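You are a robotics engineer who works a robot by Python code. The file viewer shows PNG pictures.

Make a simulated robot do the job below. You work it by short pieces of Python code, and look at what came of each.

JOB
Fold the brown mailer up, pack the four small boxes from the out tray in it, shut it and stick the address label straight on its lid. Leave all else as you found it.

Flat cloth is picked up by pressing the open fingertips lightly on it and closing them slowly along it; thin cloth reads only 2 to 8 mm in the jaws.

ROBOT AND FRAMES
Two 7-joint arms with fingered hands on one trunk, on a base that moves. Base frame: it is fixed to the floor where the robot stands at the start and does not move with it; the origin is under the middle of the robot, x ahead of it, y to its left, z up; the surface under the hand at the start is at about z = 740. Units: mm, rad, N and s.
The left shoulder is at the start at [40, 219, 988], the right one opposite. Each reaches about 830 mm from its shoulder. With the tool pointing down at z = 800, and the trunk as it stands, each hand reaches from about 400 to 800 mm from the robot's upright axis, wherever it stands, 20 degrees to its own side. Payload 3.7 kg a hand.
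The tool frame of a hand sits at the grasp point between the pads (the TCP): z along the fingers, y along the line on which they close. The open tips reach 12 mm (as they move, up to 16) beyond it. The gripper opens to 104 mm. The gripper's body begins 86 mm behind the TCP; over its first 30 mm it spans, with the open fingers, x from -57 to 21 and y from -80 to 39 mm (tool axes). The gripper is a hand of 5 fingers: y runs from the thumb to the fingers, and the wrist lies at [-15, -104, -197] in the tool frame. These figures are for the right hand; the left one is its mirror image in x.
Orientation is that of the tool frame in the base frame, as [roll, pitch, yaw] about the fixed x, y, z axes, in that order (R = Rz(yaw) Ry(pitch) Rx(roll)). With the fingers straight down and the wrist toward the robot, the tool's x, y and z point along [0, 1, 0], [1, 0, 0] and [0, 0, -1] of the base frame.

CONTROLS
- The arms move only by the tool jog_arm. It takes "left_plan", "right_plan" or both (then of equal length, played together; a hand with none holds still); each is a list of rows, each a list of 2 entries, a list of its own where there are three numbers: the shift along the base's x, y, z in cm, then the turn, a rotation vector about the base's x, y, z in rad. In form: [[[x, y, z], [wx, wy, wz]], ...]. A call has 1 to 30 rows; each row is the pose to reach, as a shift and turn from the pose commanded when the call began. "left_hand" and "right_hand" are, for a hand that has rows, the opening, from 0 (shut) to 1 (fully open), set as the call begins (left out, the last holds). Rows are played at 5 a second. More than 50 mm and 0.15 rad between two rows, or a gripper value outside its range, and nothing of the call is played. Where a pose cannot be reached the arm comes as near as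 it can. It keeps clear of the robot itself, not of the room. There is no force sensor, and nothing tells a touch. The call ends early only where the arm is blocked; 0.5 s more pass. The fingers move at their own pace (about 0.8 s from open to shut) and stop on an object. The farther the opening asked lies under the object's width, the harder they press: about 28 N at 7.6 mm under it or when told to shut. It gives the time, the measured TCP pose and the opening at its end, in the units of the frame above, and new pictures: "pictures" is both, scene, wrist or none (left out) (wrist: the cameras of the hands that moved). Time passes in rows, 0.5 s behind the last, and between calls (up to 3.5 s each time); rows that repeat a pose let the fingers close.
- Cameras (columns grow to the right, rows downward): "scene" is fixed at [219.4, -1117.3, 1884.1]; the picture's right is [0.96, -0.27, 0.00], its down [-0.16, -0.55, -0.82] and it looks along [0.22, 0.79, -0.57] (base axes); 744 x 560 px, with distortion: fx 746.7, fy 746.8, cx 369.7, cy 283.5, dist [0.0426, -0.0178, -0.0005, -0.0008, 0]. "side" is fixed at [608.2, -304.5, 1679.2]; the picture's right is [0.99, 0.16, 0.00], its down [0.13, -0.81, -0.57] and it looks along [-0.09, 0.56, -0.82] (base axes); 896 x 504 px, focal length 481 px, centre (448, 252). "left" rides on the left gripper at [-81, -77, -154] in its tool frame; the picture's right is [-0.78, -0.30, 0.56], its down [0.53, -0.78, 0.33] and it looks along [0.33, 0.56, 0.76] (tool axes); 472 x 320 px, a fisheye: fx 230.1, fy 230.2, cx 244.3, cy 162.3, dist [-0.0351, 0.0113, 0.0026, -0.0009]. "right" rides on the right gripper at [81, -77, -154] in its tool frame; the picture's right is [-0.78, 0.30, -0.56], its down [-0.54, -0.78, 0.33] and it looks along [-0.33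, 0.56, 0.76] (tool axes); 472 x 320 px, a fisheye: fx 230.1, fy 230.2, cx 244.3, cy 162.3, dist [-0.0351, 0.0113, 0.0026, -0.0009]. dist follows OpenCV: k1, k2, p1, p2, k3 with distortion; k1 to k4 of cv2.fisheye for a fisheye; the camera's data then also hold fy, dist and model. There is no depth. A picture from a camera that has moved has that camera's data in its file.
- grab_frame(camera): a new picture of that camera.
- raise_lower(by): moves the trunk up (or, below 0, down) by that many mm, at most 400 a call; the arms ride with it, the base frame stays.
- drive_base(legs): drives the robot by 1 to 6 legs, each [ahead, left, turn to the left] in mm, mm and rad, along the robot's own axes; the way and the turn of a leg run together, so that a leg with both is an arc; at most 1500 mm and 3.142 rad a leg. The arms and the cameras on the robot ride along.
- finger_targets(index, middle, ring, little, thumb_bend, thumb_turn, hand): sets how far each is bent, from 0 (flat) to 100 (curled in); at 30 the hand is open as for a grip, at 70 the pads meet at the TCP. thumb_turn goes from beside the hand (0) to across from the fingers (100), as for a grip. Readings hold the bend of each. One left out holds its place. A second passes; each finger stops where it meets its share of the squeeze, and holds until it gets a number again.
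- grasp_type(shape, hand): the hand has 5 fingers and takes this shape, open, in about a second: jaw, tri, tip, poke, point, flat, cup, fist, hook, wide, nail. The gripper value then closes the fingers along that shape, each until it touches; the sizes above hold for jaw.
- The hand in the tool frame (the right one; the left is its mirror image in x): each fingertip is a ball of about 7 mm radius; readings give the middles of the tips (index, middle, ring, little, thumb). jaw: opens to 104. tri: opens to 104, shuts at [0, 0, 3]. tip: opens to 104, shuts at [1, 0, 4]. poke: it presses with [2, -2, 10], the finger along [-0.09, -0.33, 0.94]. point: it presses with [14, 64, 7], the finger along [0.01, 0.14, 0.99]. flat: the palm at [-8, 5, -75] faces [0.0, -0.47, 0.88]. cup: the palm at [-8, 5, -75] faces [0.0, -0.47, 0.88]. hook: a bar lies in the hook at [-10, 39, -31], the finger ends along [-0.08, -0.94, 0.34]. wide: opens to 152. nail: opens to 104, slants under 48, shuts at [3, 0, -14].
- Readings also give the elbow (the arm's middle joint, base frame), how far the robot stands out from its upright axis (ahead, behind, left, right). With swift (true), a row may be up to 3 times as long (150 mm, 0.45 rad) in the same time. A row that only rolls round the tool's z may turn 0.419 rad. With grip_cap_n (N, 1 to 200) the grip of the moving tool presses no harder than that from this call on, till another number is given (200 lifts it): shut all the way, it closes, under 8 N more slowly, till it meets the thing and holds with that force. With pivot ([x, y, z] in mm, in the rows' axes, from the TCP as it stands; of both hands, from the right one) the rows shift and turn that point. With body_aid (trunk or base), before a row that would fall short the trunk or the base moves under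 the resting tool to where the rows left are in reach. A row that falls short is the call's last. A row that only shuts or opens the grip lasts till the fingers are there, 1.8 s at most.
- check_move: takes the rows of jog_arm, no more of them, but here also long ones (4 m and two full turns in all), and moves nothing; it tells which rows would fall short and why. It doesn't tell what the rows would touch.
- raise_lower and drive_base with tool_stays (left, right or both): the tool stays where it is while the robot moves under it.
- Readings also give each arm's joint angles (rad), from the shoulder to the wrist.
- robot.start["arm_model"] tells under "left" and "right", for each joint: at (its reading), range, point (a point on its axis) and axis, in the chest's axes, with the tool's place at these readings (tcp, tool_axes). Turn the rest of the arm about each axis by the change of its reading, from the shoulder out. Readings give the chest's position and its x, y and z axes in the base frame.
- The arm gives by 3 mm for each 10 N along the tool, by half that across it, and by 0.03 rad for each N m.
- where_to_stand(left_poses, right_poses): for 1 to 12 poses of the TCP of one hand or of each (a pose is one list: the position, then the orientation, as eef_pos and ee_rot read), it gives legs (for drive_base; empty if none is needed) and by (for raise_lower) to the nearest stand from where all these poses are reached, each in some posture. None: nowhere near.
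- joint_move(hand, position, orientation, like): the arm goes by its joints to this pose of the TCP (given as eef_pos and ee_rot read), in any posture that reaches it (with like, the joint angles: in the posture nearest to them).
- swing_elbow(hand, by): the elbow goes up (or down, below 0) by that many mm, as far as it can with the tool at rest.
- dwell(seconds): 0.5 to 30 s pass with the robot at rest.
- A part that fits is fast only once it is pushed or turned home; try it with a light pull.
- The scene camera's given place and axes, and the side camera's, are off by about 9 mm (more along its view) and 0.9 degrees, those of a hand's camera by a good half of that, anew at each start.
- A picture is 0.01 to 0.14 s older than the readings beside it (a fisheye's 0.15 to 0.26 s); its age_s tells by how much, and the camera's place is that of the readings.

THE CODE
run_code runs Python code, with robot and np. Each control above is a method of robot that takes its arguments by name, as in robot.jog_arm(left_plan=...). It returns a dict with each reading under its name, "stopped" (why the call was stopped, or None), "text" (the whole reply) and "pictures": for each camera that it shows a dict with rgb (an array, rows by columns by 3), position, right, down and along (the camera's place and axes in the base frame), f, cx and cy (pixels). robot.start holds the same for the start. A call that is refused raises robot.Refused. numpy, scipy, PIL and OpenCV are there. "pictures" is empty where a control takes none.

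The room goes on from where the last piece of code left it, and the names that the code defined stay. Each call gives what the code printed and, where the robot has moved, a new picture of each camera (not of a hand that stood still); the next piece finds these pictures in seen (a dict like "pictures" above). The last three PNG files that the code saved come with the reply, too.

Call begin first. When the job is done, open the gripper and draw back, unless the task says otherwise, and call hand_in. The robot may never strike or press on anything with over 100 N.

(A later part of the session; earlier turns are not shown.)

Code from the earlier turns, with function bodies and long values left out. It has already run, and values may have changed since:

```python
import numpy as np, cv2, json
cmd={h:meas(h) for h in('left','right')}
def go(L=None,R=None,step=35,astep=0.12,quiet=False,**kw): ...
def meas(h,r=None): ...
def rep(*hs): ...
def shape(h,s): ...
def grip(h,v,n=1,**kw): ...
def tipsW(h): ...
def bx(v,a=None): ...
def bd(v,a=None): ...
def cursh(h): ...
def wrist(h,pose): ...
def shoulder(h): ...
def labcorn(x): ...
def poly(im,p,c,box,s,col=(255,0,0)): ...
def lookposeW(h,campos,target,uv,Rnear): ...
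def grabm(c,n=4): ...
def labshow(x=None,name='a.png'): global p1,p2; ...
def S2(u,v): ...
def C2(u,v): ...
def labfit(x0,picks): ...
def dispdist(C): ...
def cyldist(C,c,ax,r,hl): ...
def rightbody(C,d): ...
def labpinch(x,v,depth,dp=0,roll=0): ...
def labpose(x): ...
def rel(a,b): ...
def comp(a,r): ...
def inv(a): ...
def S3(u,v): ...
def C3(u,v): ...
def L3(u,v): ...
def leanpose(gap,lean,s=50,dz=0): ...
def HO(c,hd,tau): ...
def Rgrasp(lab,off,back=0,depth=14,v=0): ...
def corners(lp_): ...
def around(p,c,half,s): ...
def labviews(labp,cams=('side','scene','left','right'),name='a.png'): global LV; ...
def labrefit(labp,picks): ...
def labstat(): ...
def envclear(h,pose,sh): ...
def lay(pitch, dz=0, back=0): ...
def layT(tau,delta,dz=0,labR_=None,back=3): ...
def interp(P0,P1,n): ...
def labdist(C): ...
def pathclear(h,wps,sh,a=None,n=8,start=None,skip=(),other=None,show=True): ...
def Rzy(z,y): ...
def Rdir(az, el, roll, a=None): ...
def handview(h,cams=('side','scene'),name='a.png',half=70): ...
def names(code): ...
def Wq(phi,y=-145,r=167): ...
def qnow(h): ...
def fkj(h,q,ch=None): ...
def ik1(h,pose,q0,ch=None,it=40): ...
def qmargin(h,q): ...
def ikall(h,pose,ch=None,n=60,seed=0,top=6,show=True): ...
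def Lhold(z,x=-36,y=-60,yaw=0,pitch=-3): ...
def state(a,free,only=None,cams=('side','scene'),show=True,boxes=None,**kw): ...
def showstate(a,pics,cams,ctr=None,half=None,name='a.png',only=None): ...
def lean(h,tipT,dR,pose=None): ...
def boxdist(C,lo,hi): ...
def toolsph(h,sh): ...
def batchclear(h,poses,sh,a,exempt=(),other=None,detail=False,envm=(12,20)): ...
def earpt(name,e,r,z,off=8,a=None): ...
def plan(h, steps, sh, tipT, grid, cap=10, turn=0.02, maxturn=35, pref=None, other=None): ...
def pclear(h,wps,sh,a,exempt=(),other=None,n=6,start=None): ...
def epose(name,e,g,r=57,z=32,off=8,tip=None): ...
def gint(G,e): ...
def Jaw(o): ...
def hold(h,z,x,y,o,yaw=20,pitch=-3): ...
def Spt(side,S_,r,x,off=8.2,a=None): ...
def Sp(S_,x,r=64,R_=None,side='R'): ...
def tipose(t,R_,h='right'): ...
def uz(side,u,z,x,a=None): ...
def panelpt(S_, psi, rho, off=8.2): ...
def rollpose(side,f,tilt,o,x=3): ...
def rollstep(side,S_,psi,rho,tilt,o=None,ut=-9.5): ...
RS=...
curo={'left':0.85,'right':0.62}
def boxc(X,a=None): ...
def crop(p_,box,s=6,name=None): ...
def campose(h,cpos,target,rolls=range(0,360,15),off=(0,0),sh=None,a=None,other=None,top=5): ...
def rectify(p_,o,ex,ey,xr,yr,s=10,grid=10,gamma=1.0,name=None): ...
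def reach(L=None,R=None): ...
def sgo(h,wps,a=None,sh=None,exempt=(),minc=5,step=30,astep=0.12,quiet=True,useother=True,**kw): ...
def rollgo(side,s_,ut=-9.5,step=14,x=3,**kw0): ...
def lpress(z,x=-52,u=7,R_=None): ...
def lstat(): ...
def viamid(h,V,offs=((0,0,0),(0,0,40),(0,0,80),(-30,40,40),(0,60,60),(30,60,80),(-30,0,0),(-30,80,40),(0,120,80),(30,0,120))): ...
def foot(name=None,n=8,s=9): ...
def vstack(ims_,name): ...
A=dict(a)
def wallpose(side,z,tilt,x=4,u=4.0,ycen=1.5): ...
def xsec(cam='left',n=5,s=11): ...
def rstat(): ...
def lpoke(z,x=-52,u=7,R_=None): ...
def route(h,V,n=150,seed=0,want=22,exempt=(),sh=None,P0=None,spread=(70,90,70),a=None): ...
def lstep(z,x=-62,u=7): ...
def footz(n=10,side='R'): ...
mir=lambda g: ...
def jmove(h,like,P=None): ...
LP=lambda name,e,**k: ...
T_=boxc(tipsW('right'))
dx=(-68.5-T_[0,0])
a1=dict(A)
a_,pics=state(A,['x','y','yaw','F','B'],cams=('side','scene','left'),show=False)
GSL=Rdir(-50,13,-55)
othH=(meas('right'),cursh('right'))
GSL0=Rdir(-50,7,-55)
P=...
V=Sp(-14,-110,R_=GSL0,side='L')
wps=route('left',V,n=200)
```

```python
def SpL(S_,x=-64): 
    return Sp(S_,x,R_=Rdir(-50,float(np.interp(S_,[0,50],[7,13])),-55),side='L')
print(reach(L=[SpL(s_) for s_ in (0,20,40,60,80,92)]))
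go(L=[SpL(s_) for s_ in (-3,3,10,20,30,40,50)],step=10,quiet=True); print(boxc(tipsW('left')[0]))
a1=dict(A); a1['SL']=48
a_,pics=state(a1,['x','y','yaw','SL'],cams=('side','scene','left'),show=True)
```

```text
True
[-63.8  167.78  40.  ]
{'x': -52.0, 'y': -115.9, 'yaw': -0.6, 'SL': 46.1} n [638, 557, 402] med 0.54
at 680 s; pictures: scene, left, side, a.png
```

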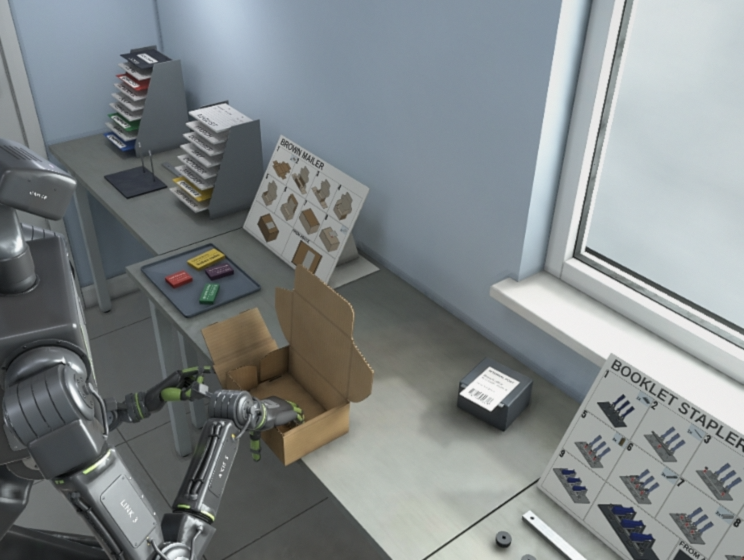

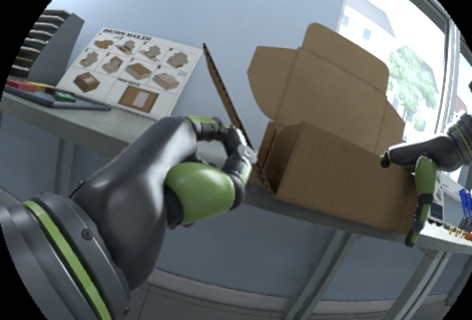

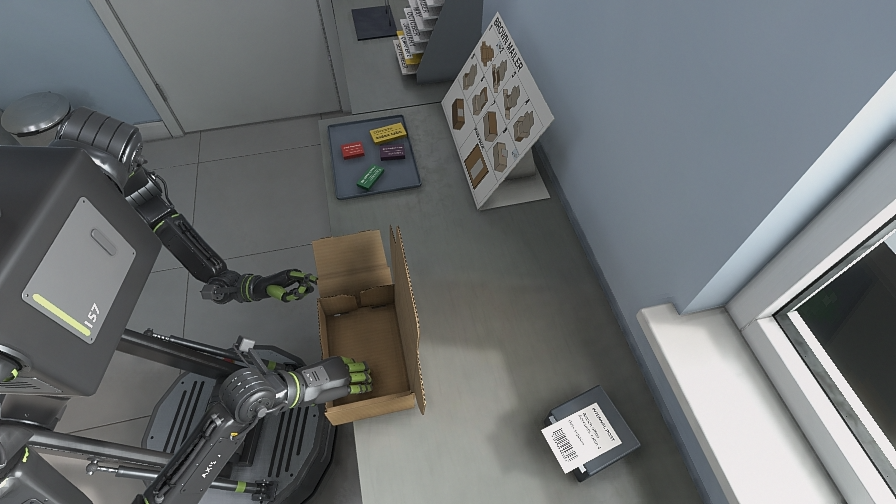

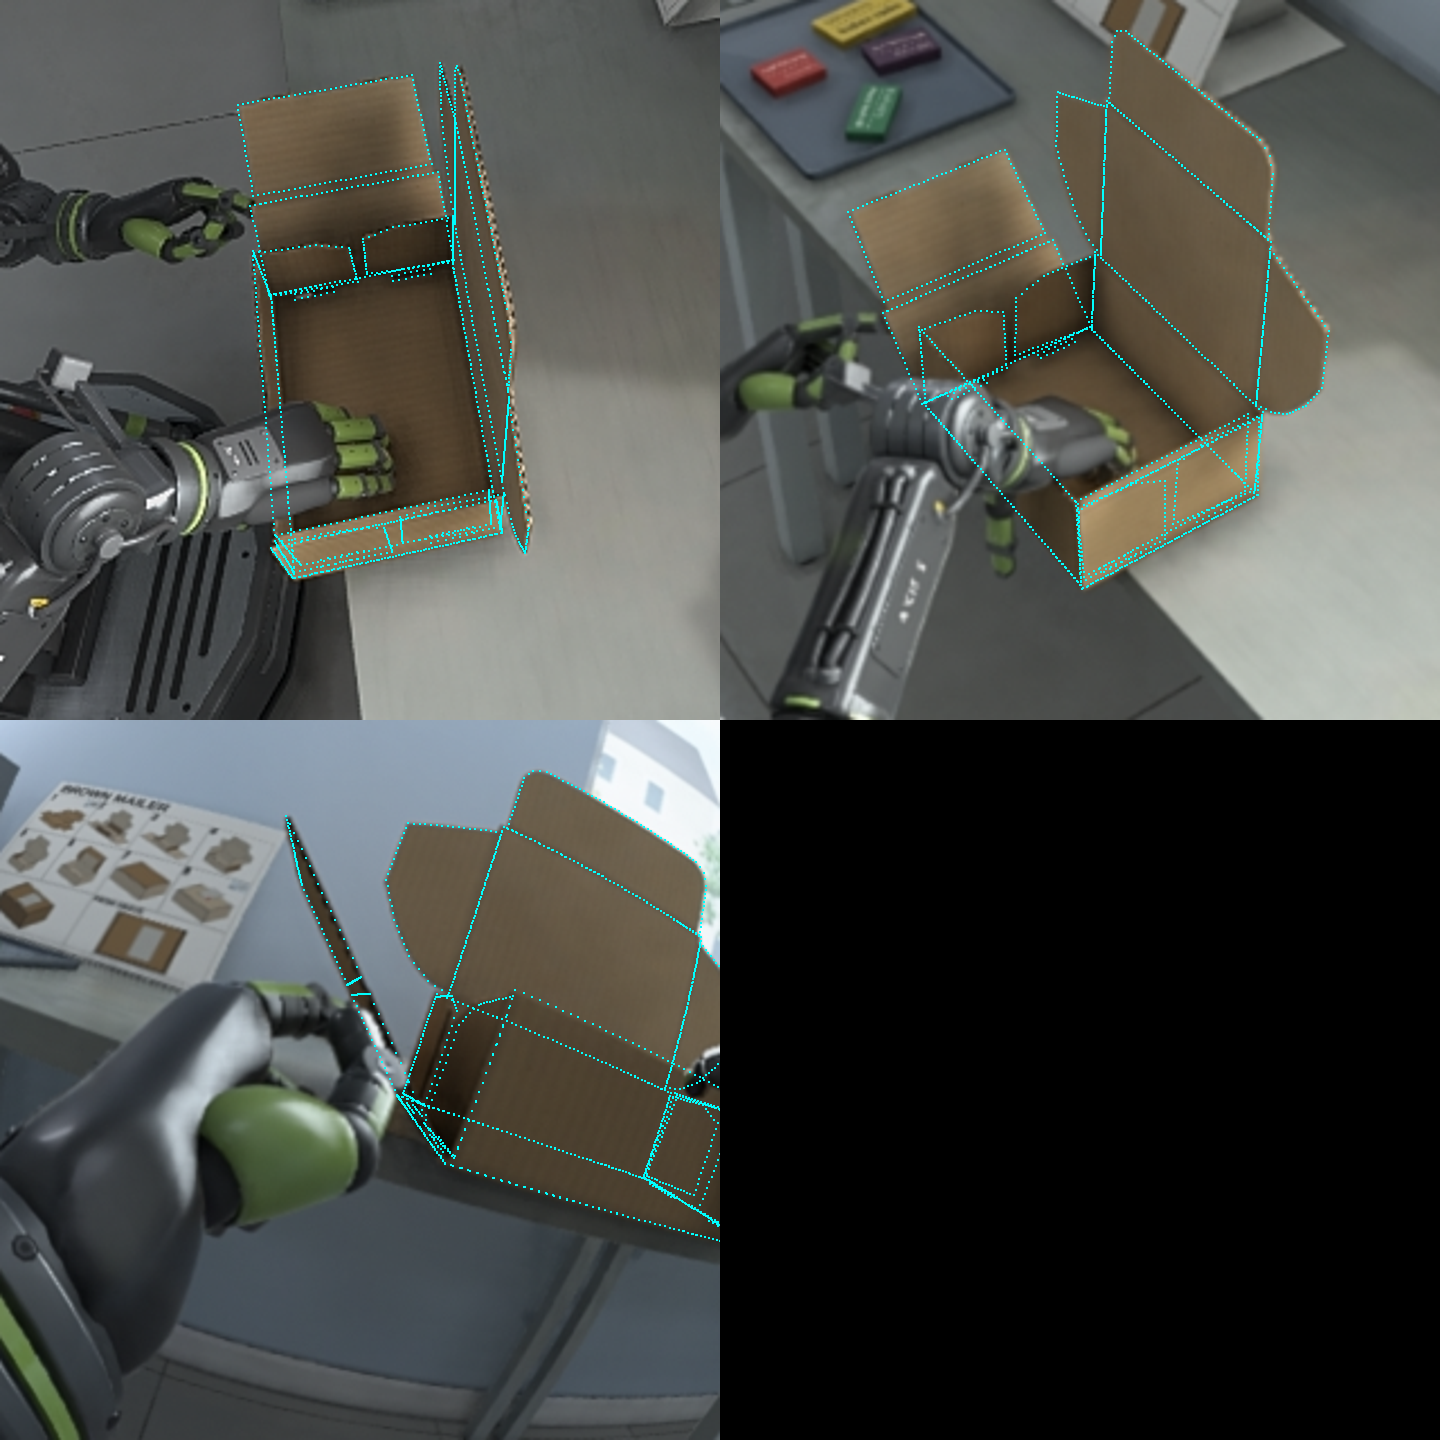

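```python
A.update(x=a_['x'],y=a_['y'],yaw=a_['yaw'])
go(L=[SpL(s_) for s_ in (60,70,80,88,94,94)],step=10,quiet=True); print(boxc(tipsW('left')[0]))
a1=dict(A); a1['SL']=89
a_,pics=state(a1,['x','y','yaw','SL'],cams=('side','scene','left'),show=False)
go(L=[SpL(s_) for s_ in (80,70,60,50,40)],step=10,quiet=True)
a1=dict(a_); a1['SL']=52
a_,pics=state(a1,['x','y','yaw','SL','FEL','BEL'],cams=('side','scene','left'),show=True)
```

```text
[-63.17 125.06  61.95]
{'x': -51.4, 'y': -117.2, 'yaw': -0.6, 'SL': 89.7} n [674, 548, 194] med 0.5
{'x': -51.2, 'y': -116.4, 'yaw': -0.8, 'SL': 52.3, 'FEL': 89.1, 'BEL': 87.8} n [654, 535, 257] med 0.47
at 684 s; pictures: scene, left, side, a.png
```

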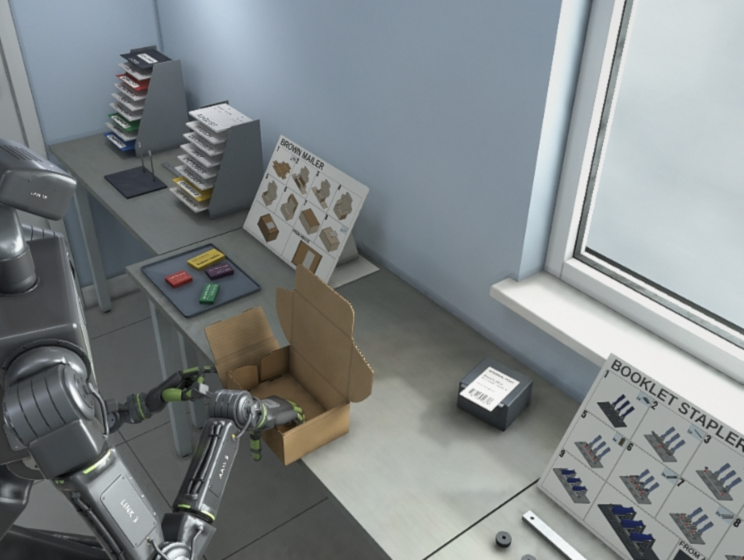

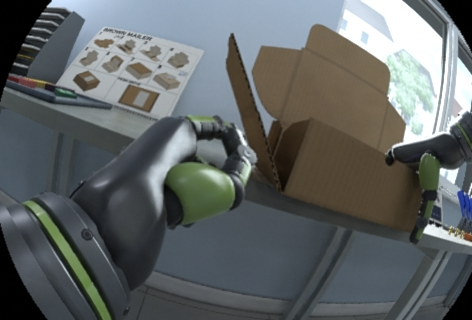

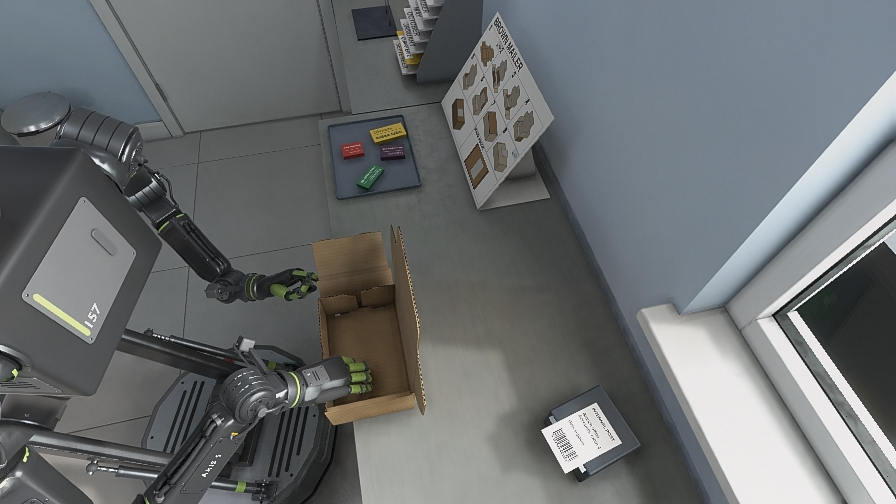

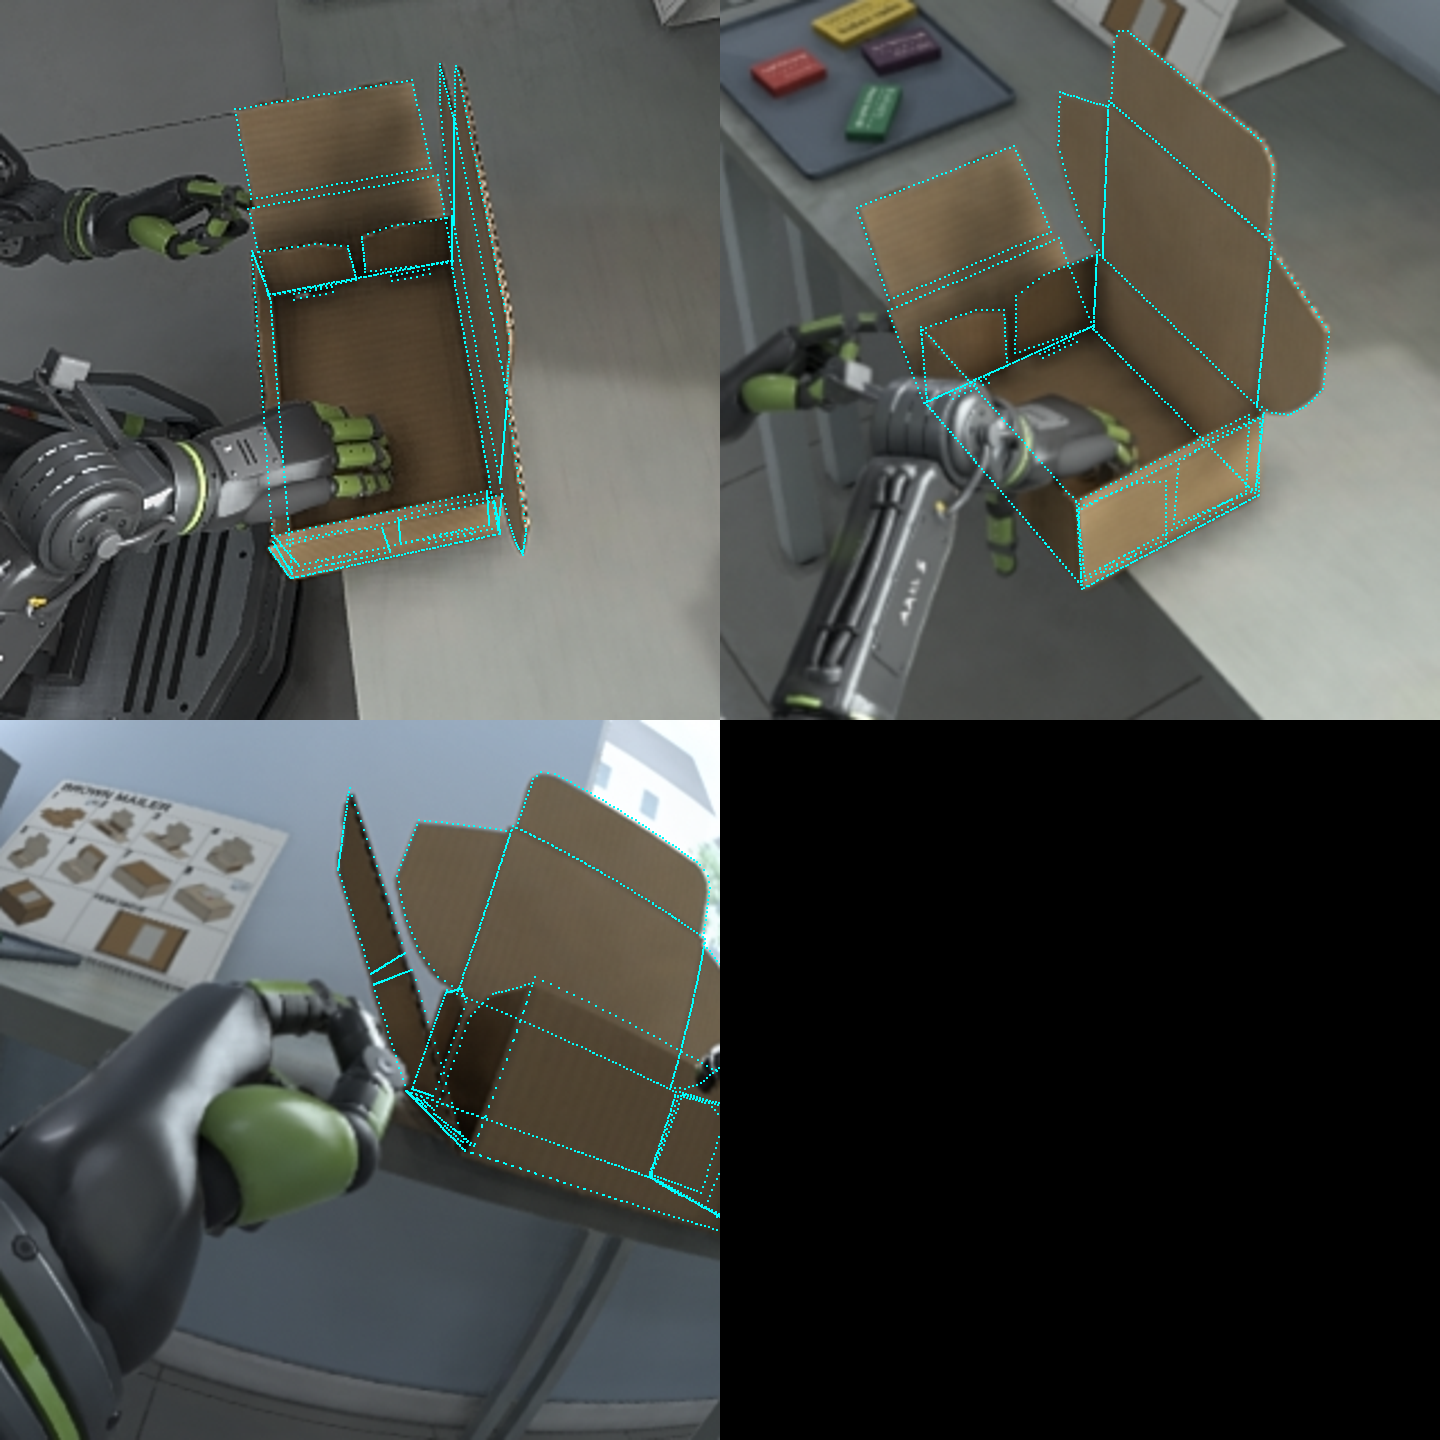

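```python
A.update(a_)
P=cmd['left']
sgo('left',[(P[0]+bd([-45,45,0]),P[1]),(P[0]+bd([-45,130,90]),P[1])],minc=5,step=25)
go(R=[hold('right',772,-10,-40,0.85)],quiet=True)
grip('right',0.6,n=3); curo['right']=0.6
sgo('right',[hold('right',772,-20,22,0.6)],minc=3,step=25)
T_=boxc(tipsW('right')); print(T_.round(1))
dx=(-85-T_[4,0]); P=cmd['right']
print(batchclear('right',[(P[0]+bd([dx,0,0]),P[1])],cursh('right'),A,[('F','th3')],None,True))
go(R=[(P[0]+bd([dx+28,0,0]),P[1])],step=6,quiet=True)
a1=dict(A); a1['x']+=28
a_,pics=state(a1,['x','y','yaw'],cams=('side','scene'),show=True)
```

```text
left moved; least clearance 21 wp0 SL-idx3; err 1.7
right moved; least clearance 5 wp0 F-th1; err 1.5
[[-25.   37.4  31.6]
 [-18.9  21.   31.6]
 [-12.4   6.5  35. ]
 [ -6.3  -8.   47.6]
 [-95.1   5.5  28.8]]
(array([-4.9]), array(['F-th1'], dtype=object))
{'x': -24.7, 'y': -117.3, 'yaw': -0.2} n [646, 521] med 0.47
at 692 s; pictures: scene, right, left, side, a.png
```

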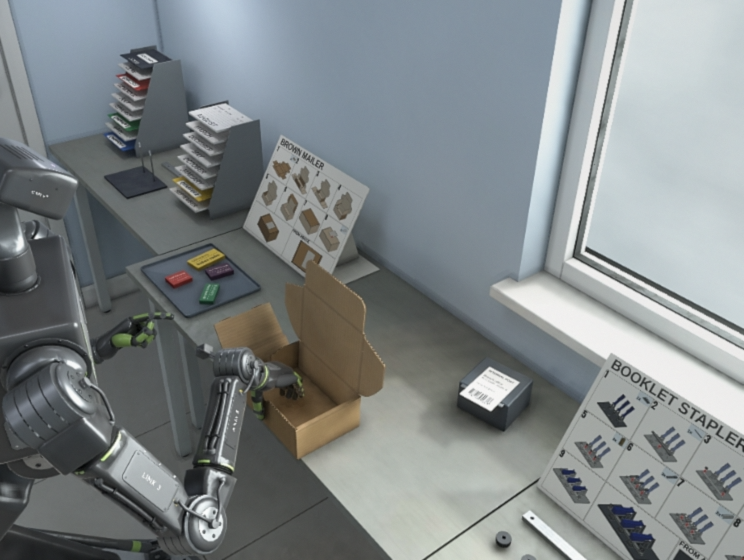

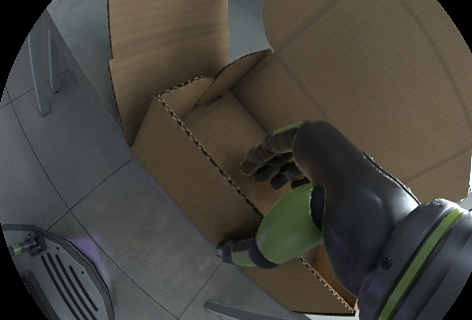

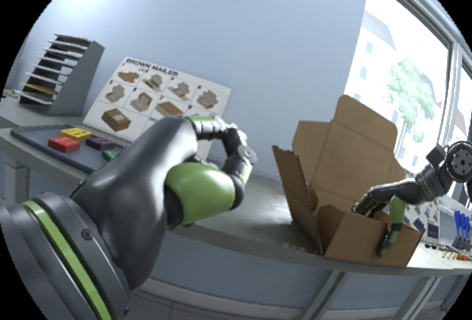

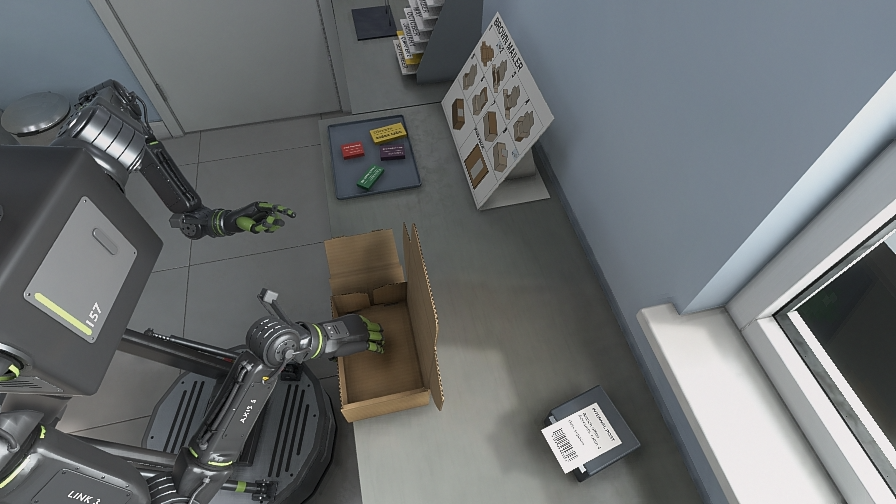

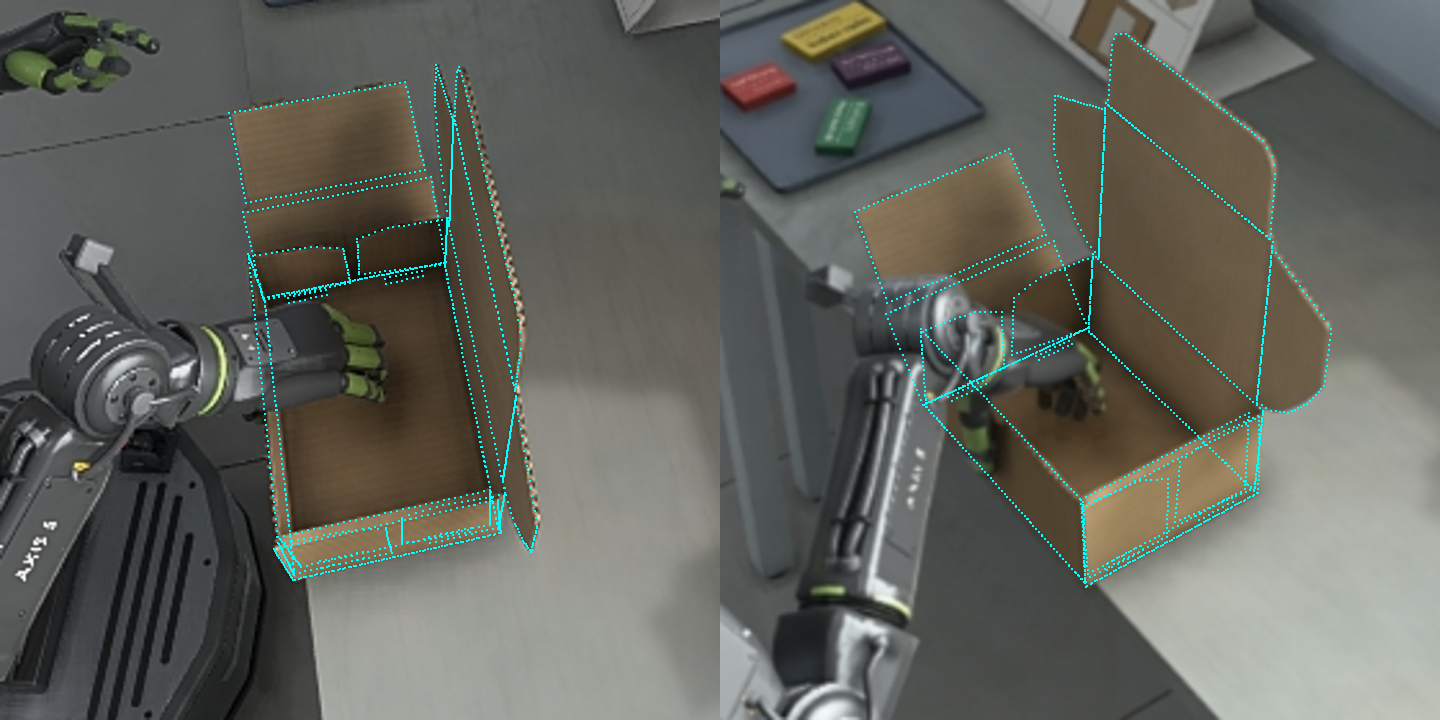

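```python
A.update(a_)
P=cmd['right']; go(R=[(P[0]+bd([-14,0,0]),P[1])],quiet=True)
grip('right',0.85,n=3); curo['right']=0.85
sgo('right',[hold('right',770,-15,-42,0.85),hold('right',760,-15,-42,0.85)],minc=3,step=25)
for z in (750,745,741):
    go(R=[hold('right',z,-15,-42,0.85)],quiet=True); print(z,(meas('right')[0]-cmd['right'][0]).round(1))
shape('left','jaw'); grip('left',0.62,n=3,grip_cap_n=200); curo['left']=0.62
othH=(meas('right'),cursh('right'))
ps=[]
for s_ in RS:
    P_,o,f=rollstep('L',*s_); a2=dict(A); a2.update(SL=s_[0],PL=s_[1]/2,IL=s_[1]/2)
    ex=[('IL',k) for k in('idx3','mid3','ring3')]+[('SL','th3'),('FEL','th3'),('BEL','th3')]
    b,w=batchclear('left',[P_],Jaw(o),a2,ex,othH,True); ps.append(P_)
    print(s_,'o %.2f'%o,b.round(),w,P_[0].round(),round(np.linalg.norm(wrist('left',P_)-shoulder('left'))))
for i in (0,3,7,10,14): 
    sol=ikall('left',ps[i],n=14,show=False); print(i,round(sol[0][0],2),sol[0][1]) if sol else print(i,None)
```

```text
right moved; least clearance 10 wp1 base-mid3; err 2.7
750 [ 1.9 -1.4  0.6]
745 [ 0.2 -0.4  4.5]
741 [2.1 0.3 7.5]
(52, 0, 42, 50, 0.62) o 0.62 [-9.] ['IL-mid2'] [-32. 115. 810.] 492
(65, 3, 42, 50, 0.62) o 0.62 [-4.] ['IL-mid2'] [-32.  89. 828.] 475
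(78, 5, 42, 50, 0.62) o 0.62 [-0.] ['IL-mid2'] [-32.  60. 839.] 462
(90, 6, 42, 50, 0.62) o 0.62 [4.] ['IL-mid2'] [-32.  33. 843.] 455
(90, 25, 42, 50, 0.62) o 0.62 [9.] ['IL-mid2'] [-32.  17. 841.] 453
(90, 45, 43, 48, 0.62) o 0.62 [12.] ['IL-mid2'] [-32.   3. 837.] 450
(90, 62, 43, 45, 0.6) o 0.60 [14.] ['IL-mid2'] [-32.  -7. 830.] 447
(90, 76, 44, 42, None) o 0.57 [15.] ['PL-th3'] [-32. -15. 823.] 444
(90, 90, 44, 36, None) o 0.55 [13.] ['SL-th2'] [-32. -17. 816.] 437
(90, 105, 44, 27, None) o 0.50 [11.] ['SL-th2'] [-32. -18. 810.] 426
(90, 120, 44, 17, None) o 0.44 [9.] ['SL-th2'] [-32. -18. 804.] 417
(90, 135, 44, 8, None) o 0.37 [6.] ['SL-th2'] [-32. -16. 798.] 414
(90, 150, 44, 2, None) o 0.30 [5.] ['SL-th2'] [-32. -13. 791.] 415
(90, 165, 45, 0, None) o 0.21 [5.] ['SL-th2'] [-32.  -8. 784.] 417
(90, 180, 46, 0, None) o 0.10 [3.] ['IL-lit3'] [-32.  -3. 778.] 417
0 0.88 [ 0.74  1.19 -1.38  1.4   0.05  1.13  0.91]
3 1.14 [ 0.78  1.13 -1.31  1.59 -0.02  0.87  1.02]
7 1.29 [ 0.8   1.03 -1.28  1.65 -0.3   0.67  1.26]
10 0.98 [ 0.51  0.77 -0.64  1.77  1.58 -1.03 -0.85]
14 0.91 [ 1.26  0.9  -1.66  1.77  1.67 -0.72 -0.6 ]
at 699 s; pictures: scene, right, left, side
```

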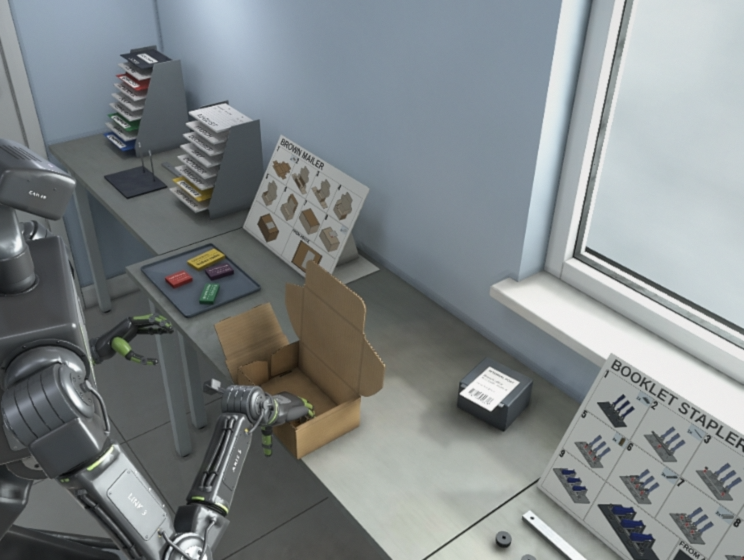

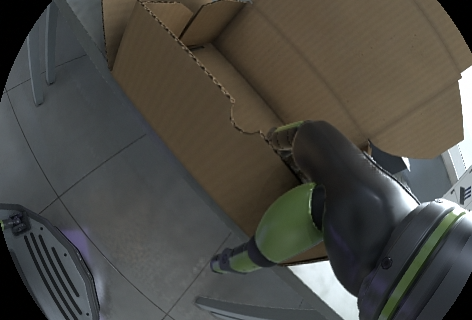

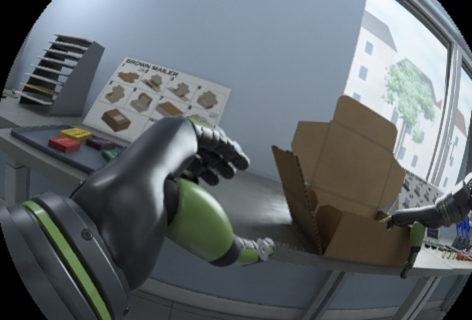

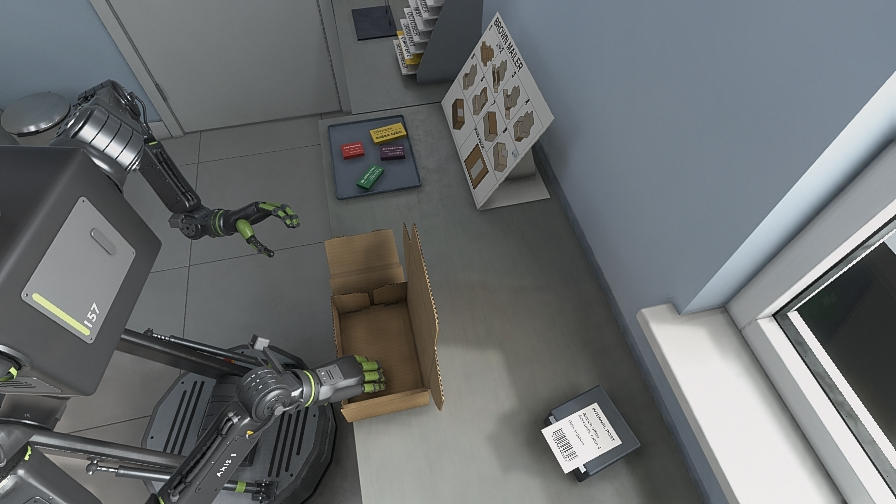

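```python
a_,pics=state(A,['x','y','yaw','SL'],cams=('side','scene'),show=False); A.update(a_)
P0=rollstep('L',*RS[0])[0]; V=(P0[0]+bd([0,40,-12]),P0[1])
wps=route('left',V,n=200); sgo('left',wps,minc=8); rep('left')
print(reach(L=[rollstep('L',*s_)[0] for s_ in RS]))
for s_ in RS[:5]: rollgo('L',s_)
a1=dict(A); a1.update(SL=90,PL=12,IL=12)
a_,pics=state(a1,['x','y','yaw','SL','IL'],cams=('side','scene','right'),show=True)
```

```text
{'x': -24.4, 'y': -117.2, 'yaw': -0.3, 'SL': 50.9} n [625, 559] med 0.45
route clear 14 tray-wrist
left moved; least clearance 14 wp2 tray-wrist; err 2.5
left pos [-32.2 156.9 797.4] err [-1.07  2.25 -0.53] rerr [ 0.  -0.   0.1] w 63.7 q [0.21, 1.08, -0.58, 1.3, -0.35, 1.3, 1.14] elb [-278.  429.  975.]
True
(52, 0, 42, 50) o 0.62 plan f [-85.3  96.4] mid [-87.8  95.8] thumb [-138.8   35.4] err [-0.5  2.4 -1. ] w 63.7
(65, 3, 42, 50) o 0.62 plan f [-59.5 114.5] mid [-60.  115.1] thumb [-110.9   55.2] err [-0.3  0.3  0.7] w 63.3
(78, 5, 42, 50) o 0.62 plan f [-30.8 125.5] mid [-33.6 125.4] thumb [-84.6  65.5] err [1.6 2.6 0. ] w 63.3
(90, 6, 42, 50) o 0.62 plan f [ -3.4 129.2] mid [ -4.3 127.8] thumb [-55.2  67.9] err [ 0.2  0.7 -1.3] w 63.1
(90, 25, 42, 50) o 0.62 plan f [ 11.9 128. ] mid [ 10.3 127.4] thumb [-40.6  67.3] err [ 0.4  1.5 -0.6] w 63.6
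{'x': -22.1, 'y': -116.1, 'yaw': 0.3, 'SL': 95.1, 'IL': 3.8} n [680, 591, 281] med 0.47
at 708 s; pictures: scene, left, side, a.png
```

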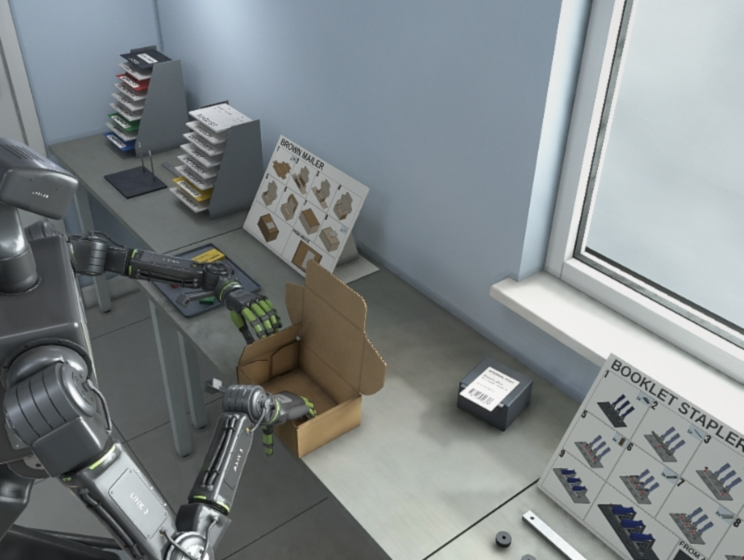

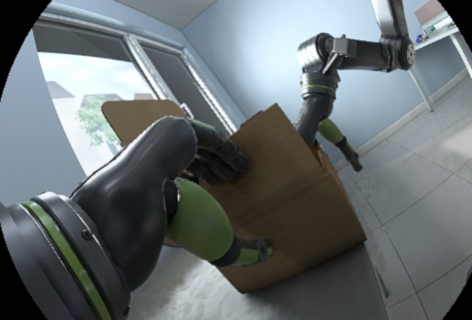

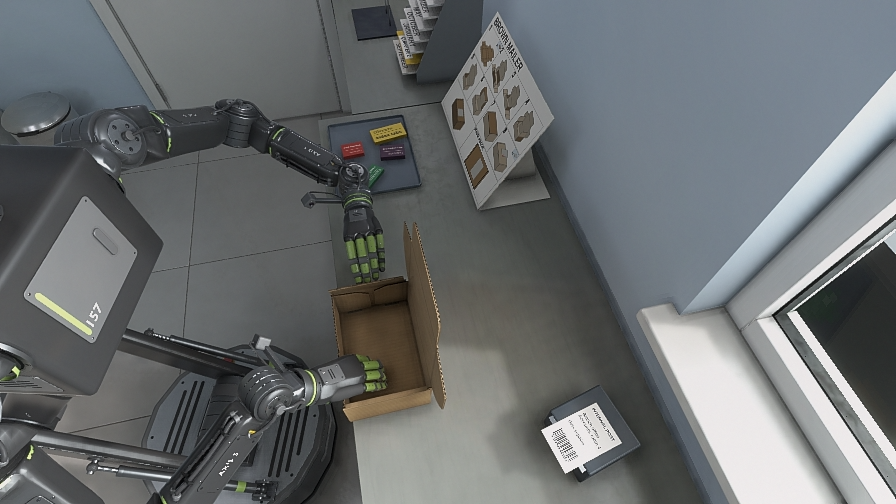

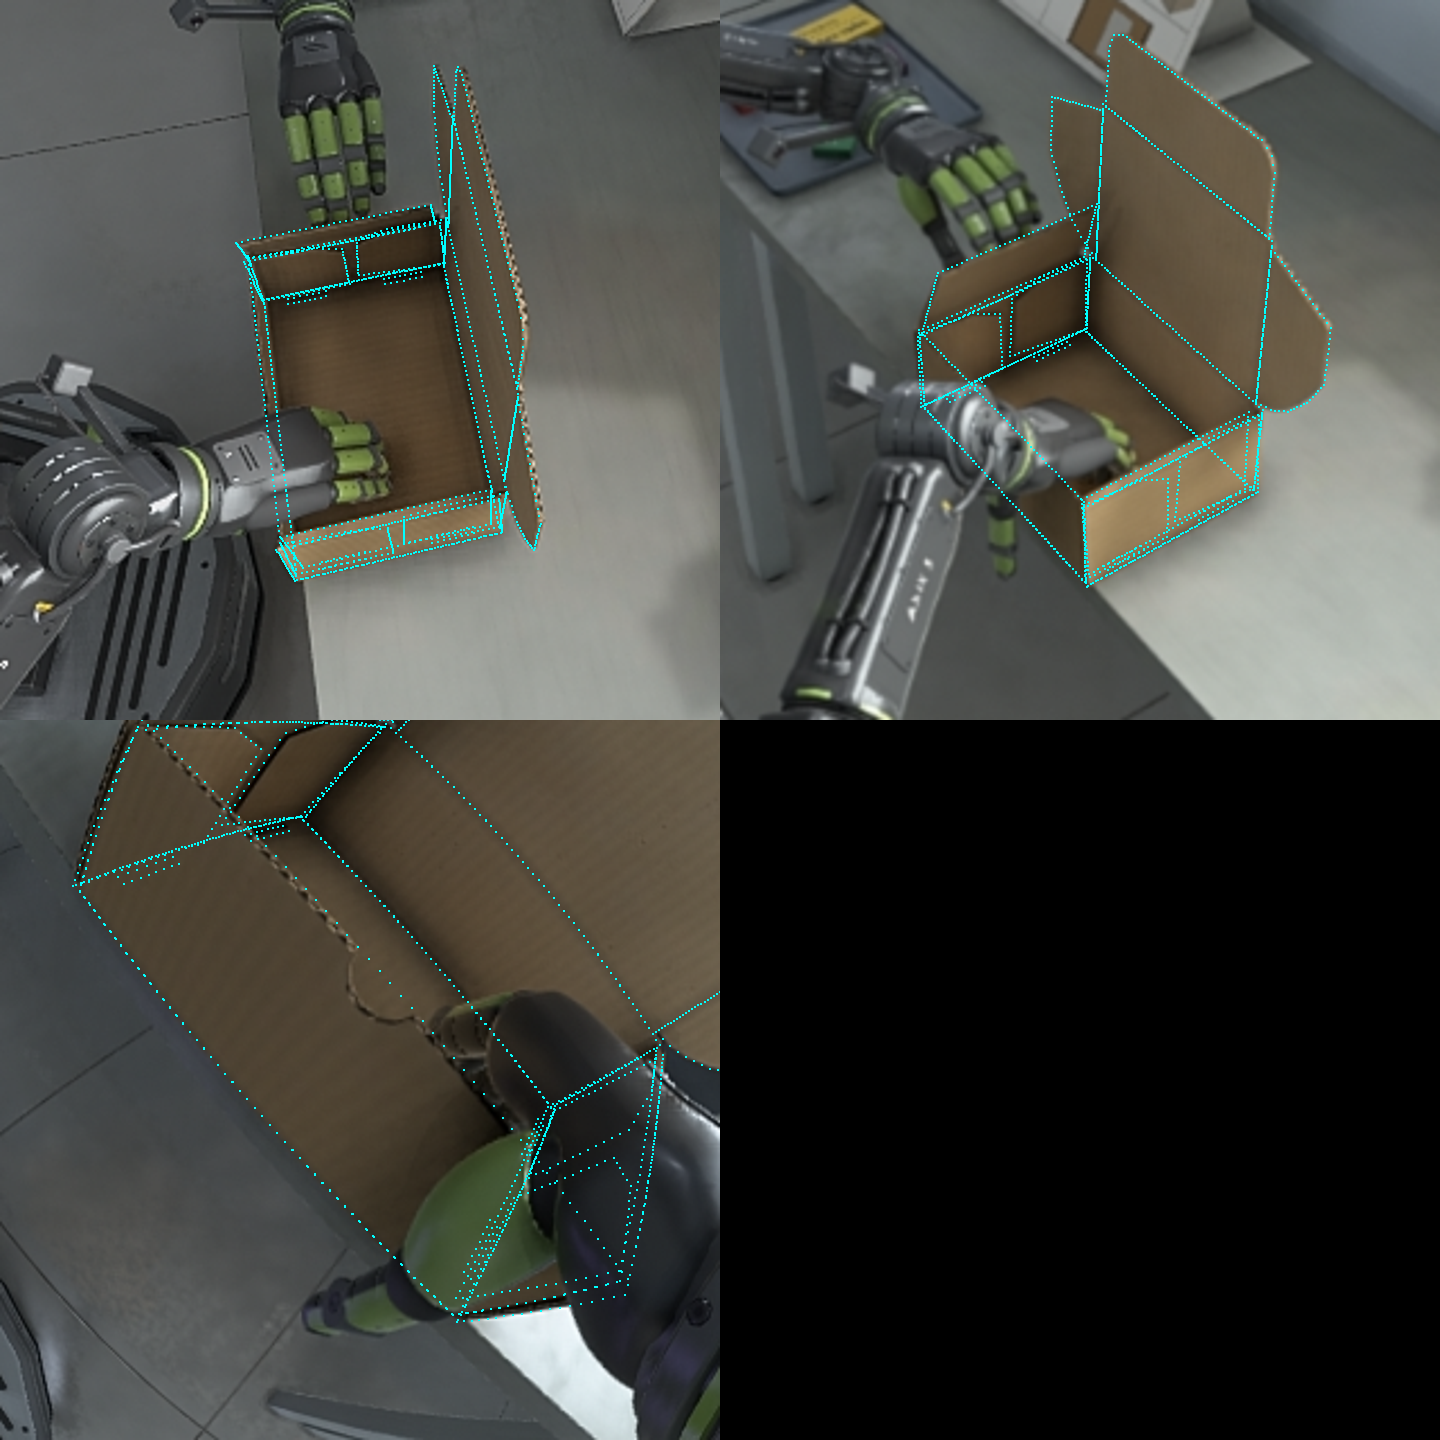

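```python
A.update(x=a_['x'],y=a_['y'],yaw=a_['yaw'])
for s_ in RS[5:11]: rollgo('L',s_)
a1=dict(A); a1.update(SL=90,PL=55,IL=62)
a_,pics=state(a1,['x','y','yaw','SL','IL'],cams=('side','scene','right'),show=True); rep()
```

```text
(90, 45, 43, 48) o 0.62 plan f [ 27.5 122.2] mid [ 22.4 121.6] thumb [-28.   64.2] err [0.1 2.4 0.3] w 63.6
(90, 62, 43, 45) o 0.62 plan f [ 38. 113.] mid [ 37.6 114.2] thumb [-19.3  57.6] err [0.4 1.2 0.1] w 64.5
(90, 76, 44, 42) o 0.57 plan f [ 45.3 103.6] mid [ 40.9 103. ] thumb [-7.9 59.4] err [1.7 2.9 0.1] w 51.0
(90, 90, 44, 36) o 0.57 plan f [49.3 92.6] mid [48.4 92.4] thumb [-12.5  49.2] err [ 1.   1.3 -0.5] w 59.8
(90, 105, 44, 27) o 0.50 plan f [50.6 80.2] mid [50.6 81.2] thumb [-10.4  50.1] err [-0.3  1.1 -0.5] w 52.5
(90, 120, 44, 17) o 0.44 plan f [48.7 68. ] mid [49. 68.] thumb [-6.9 51.3] err [ 0.4 -0.  -0.6] w 43.5
{'x': -22.1, 'y': -117.8, 'yaw': 0.3, 'SL': 90.7, 'IL': 62.2} n [551, 493, 238] med 0.49
left pos [-30.3  -16.77 803.4 ] err [ 0.35 -0.04 -0.63] rerr [-0.05  0.06  0.18] w 43.5 q [0.92, 0.98, -1.26, 1.8, -1.26, 0.66, 2.23] elb [-176.  382. 1018.]
right pos [ -87.7  -166.37  750.  ] err [ 4.11 -0.06  7.69] rerr [ 0.39 -1.94 -0.33] w 88.6 q [0.37, 0.43, -0.81, 2.0, 0.35, -1.21, 0.35] elb [-423. -395.  858.]
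at 713 s; pictures: scene, left, side, a.png
```

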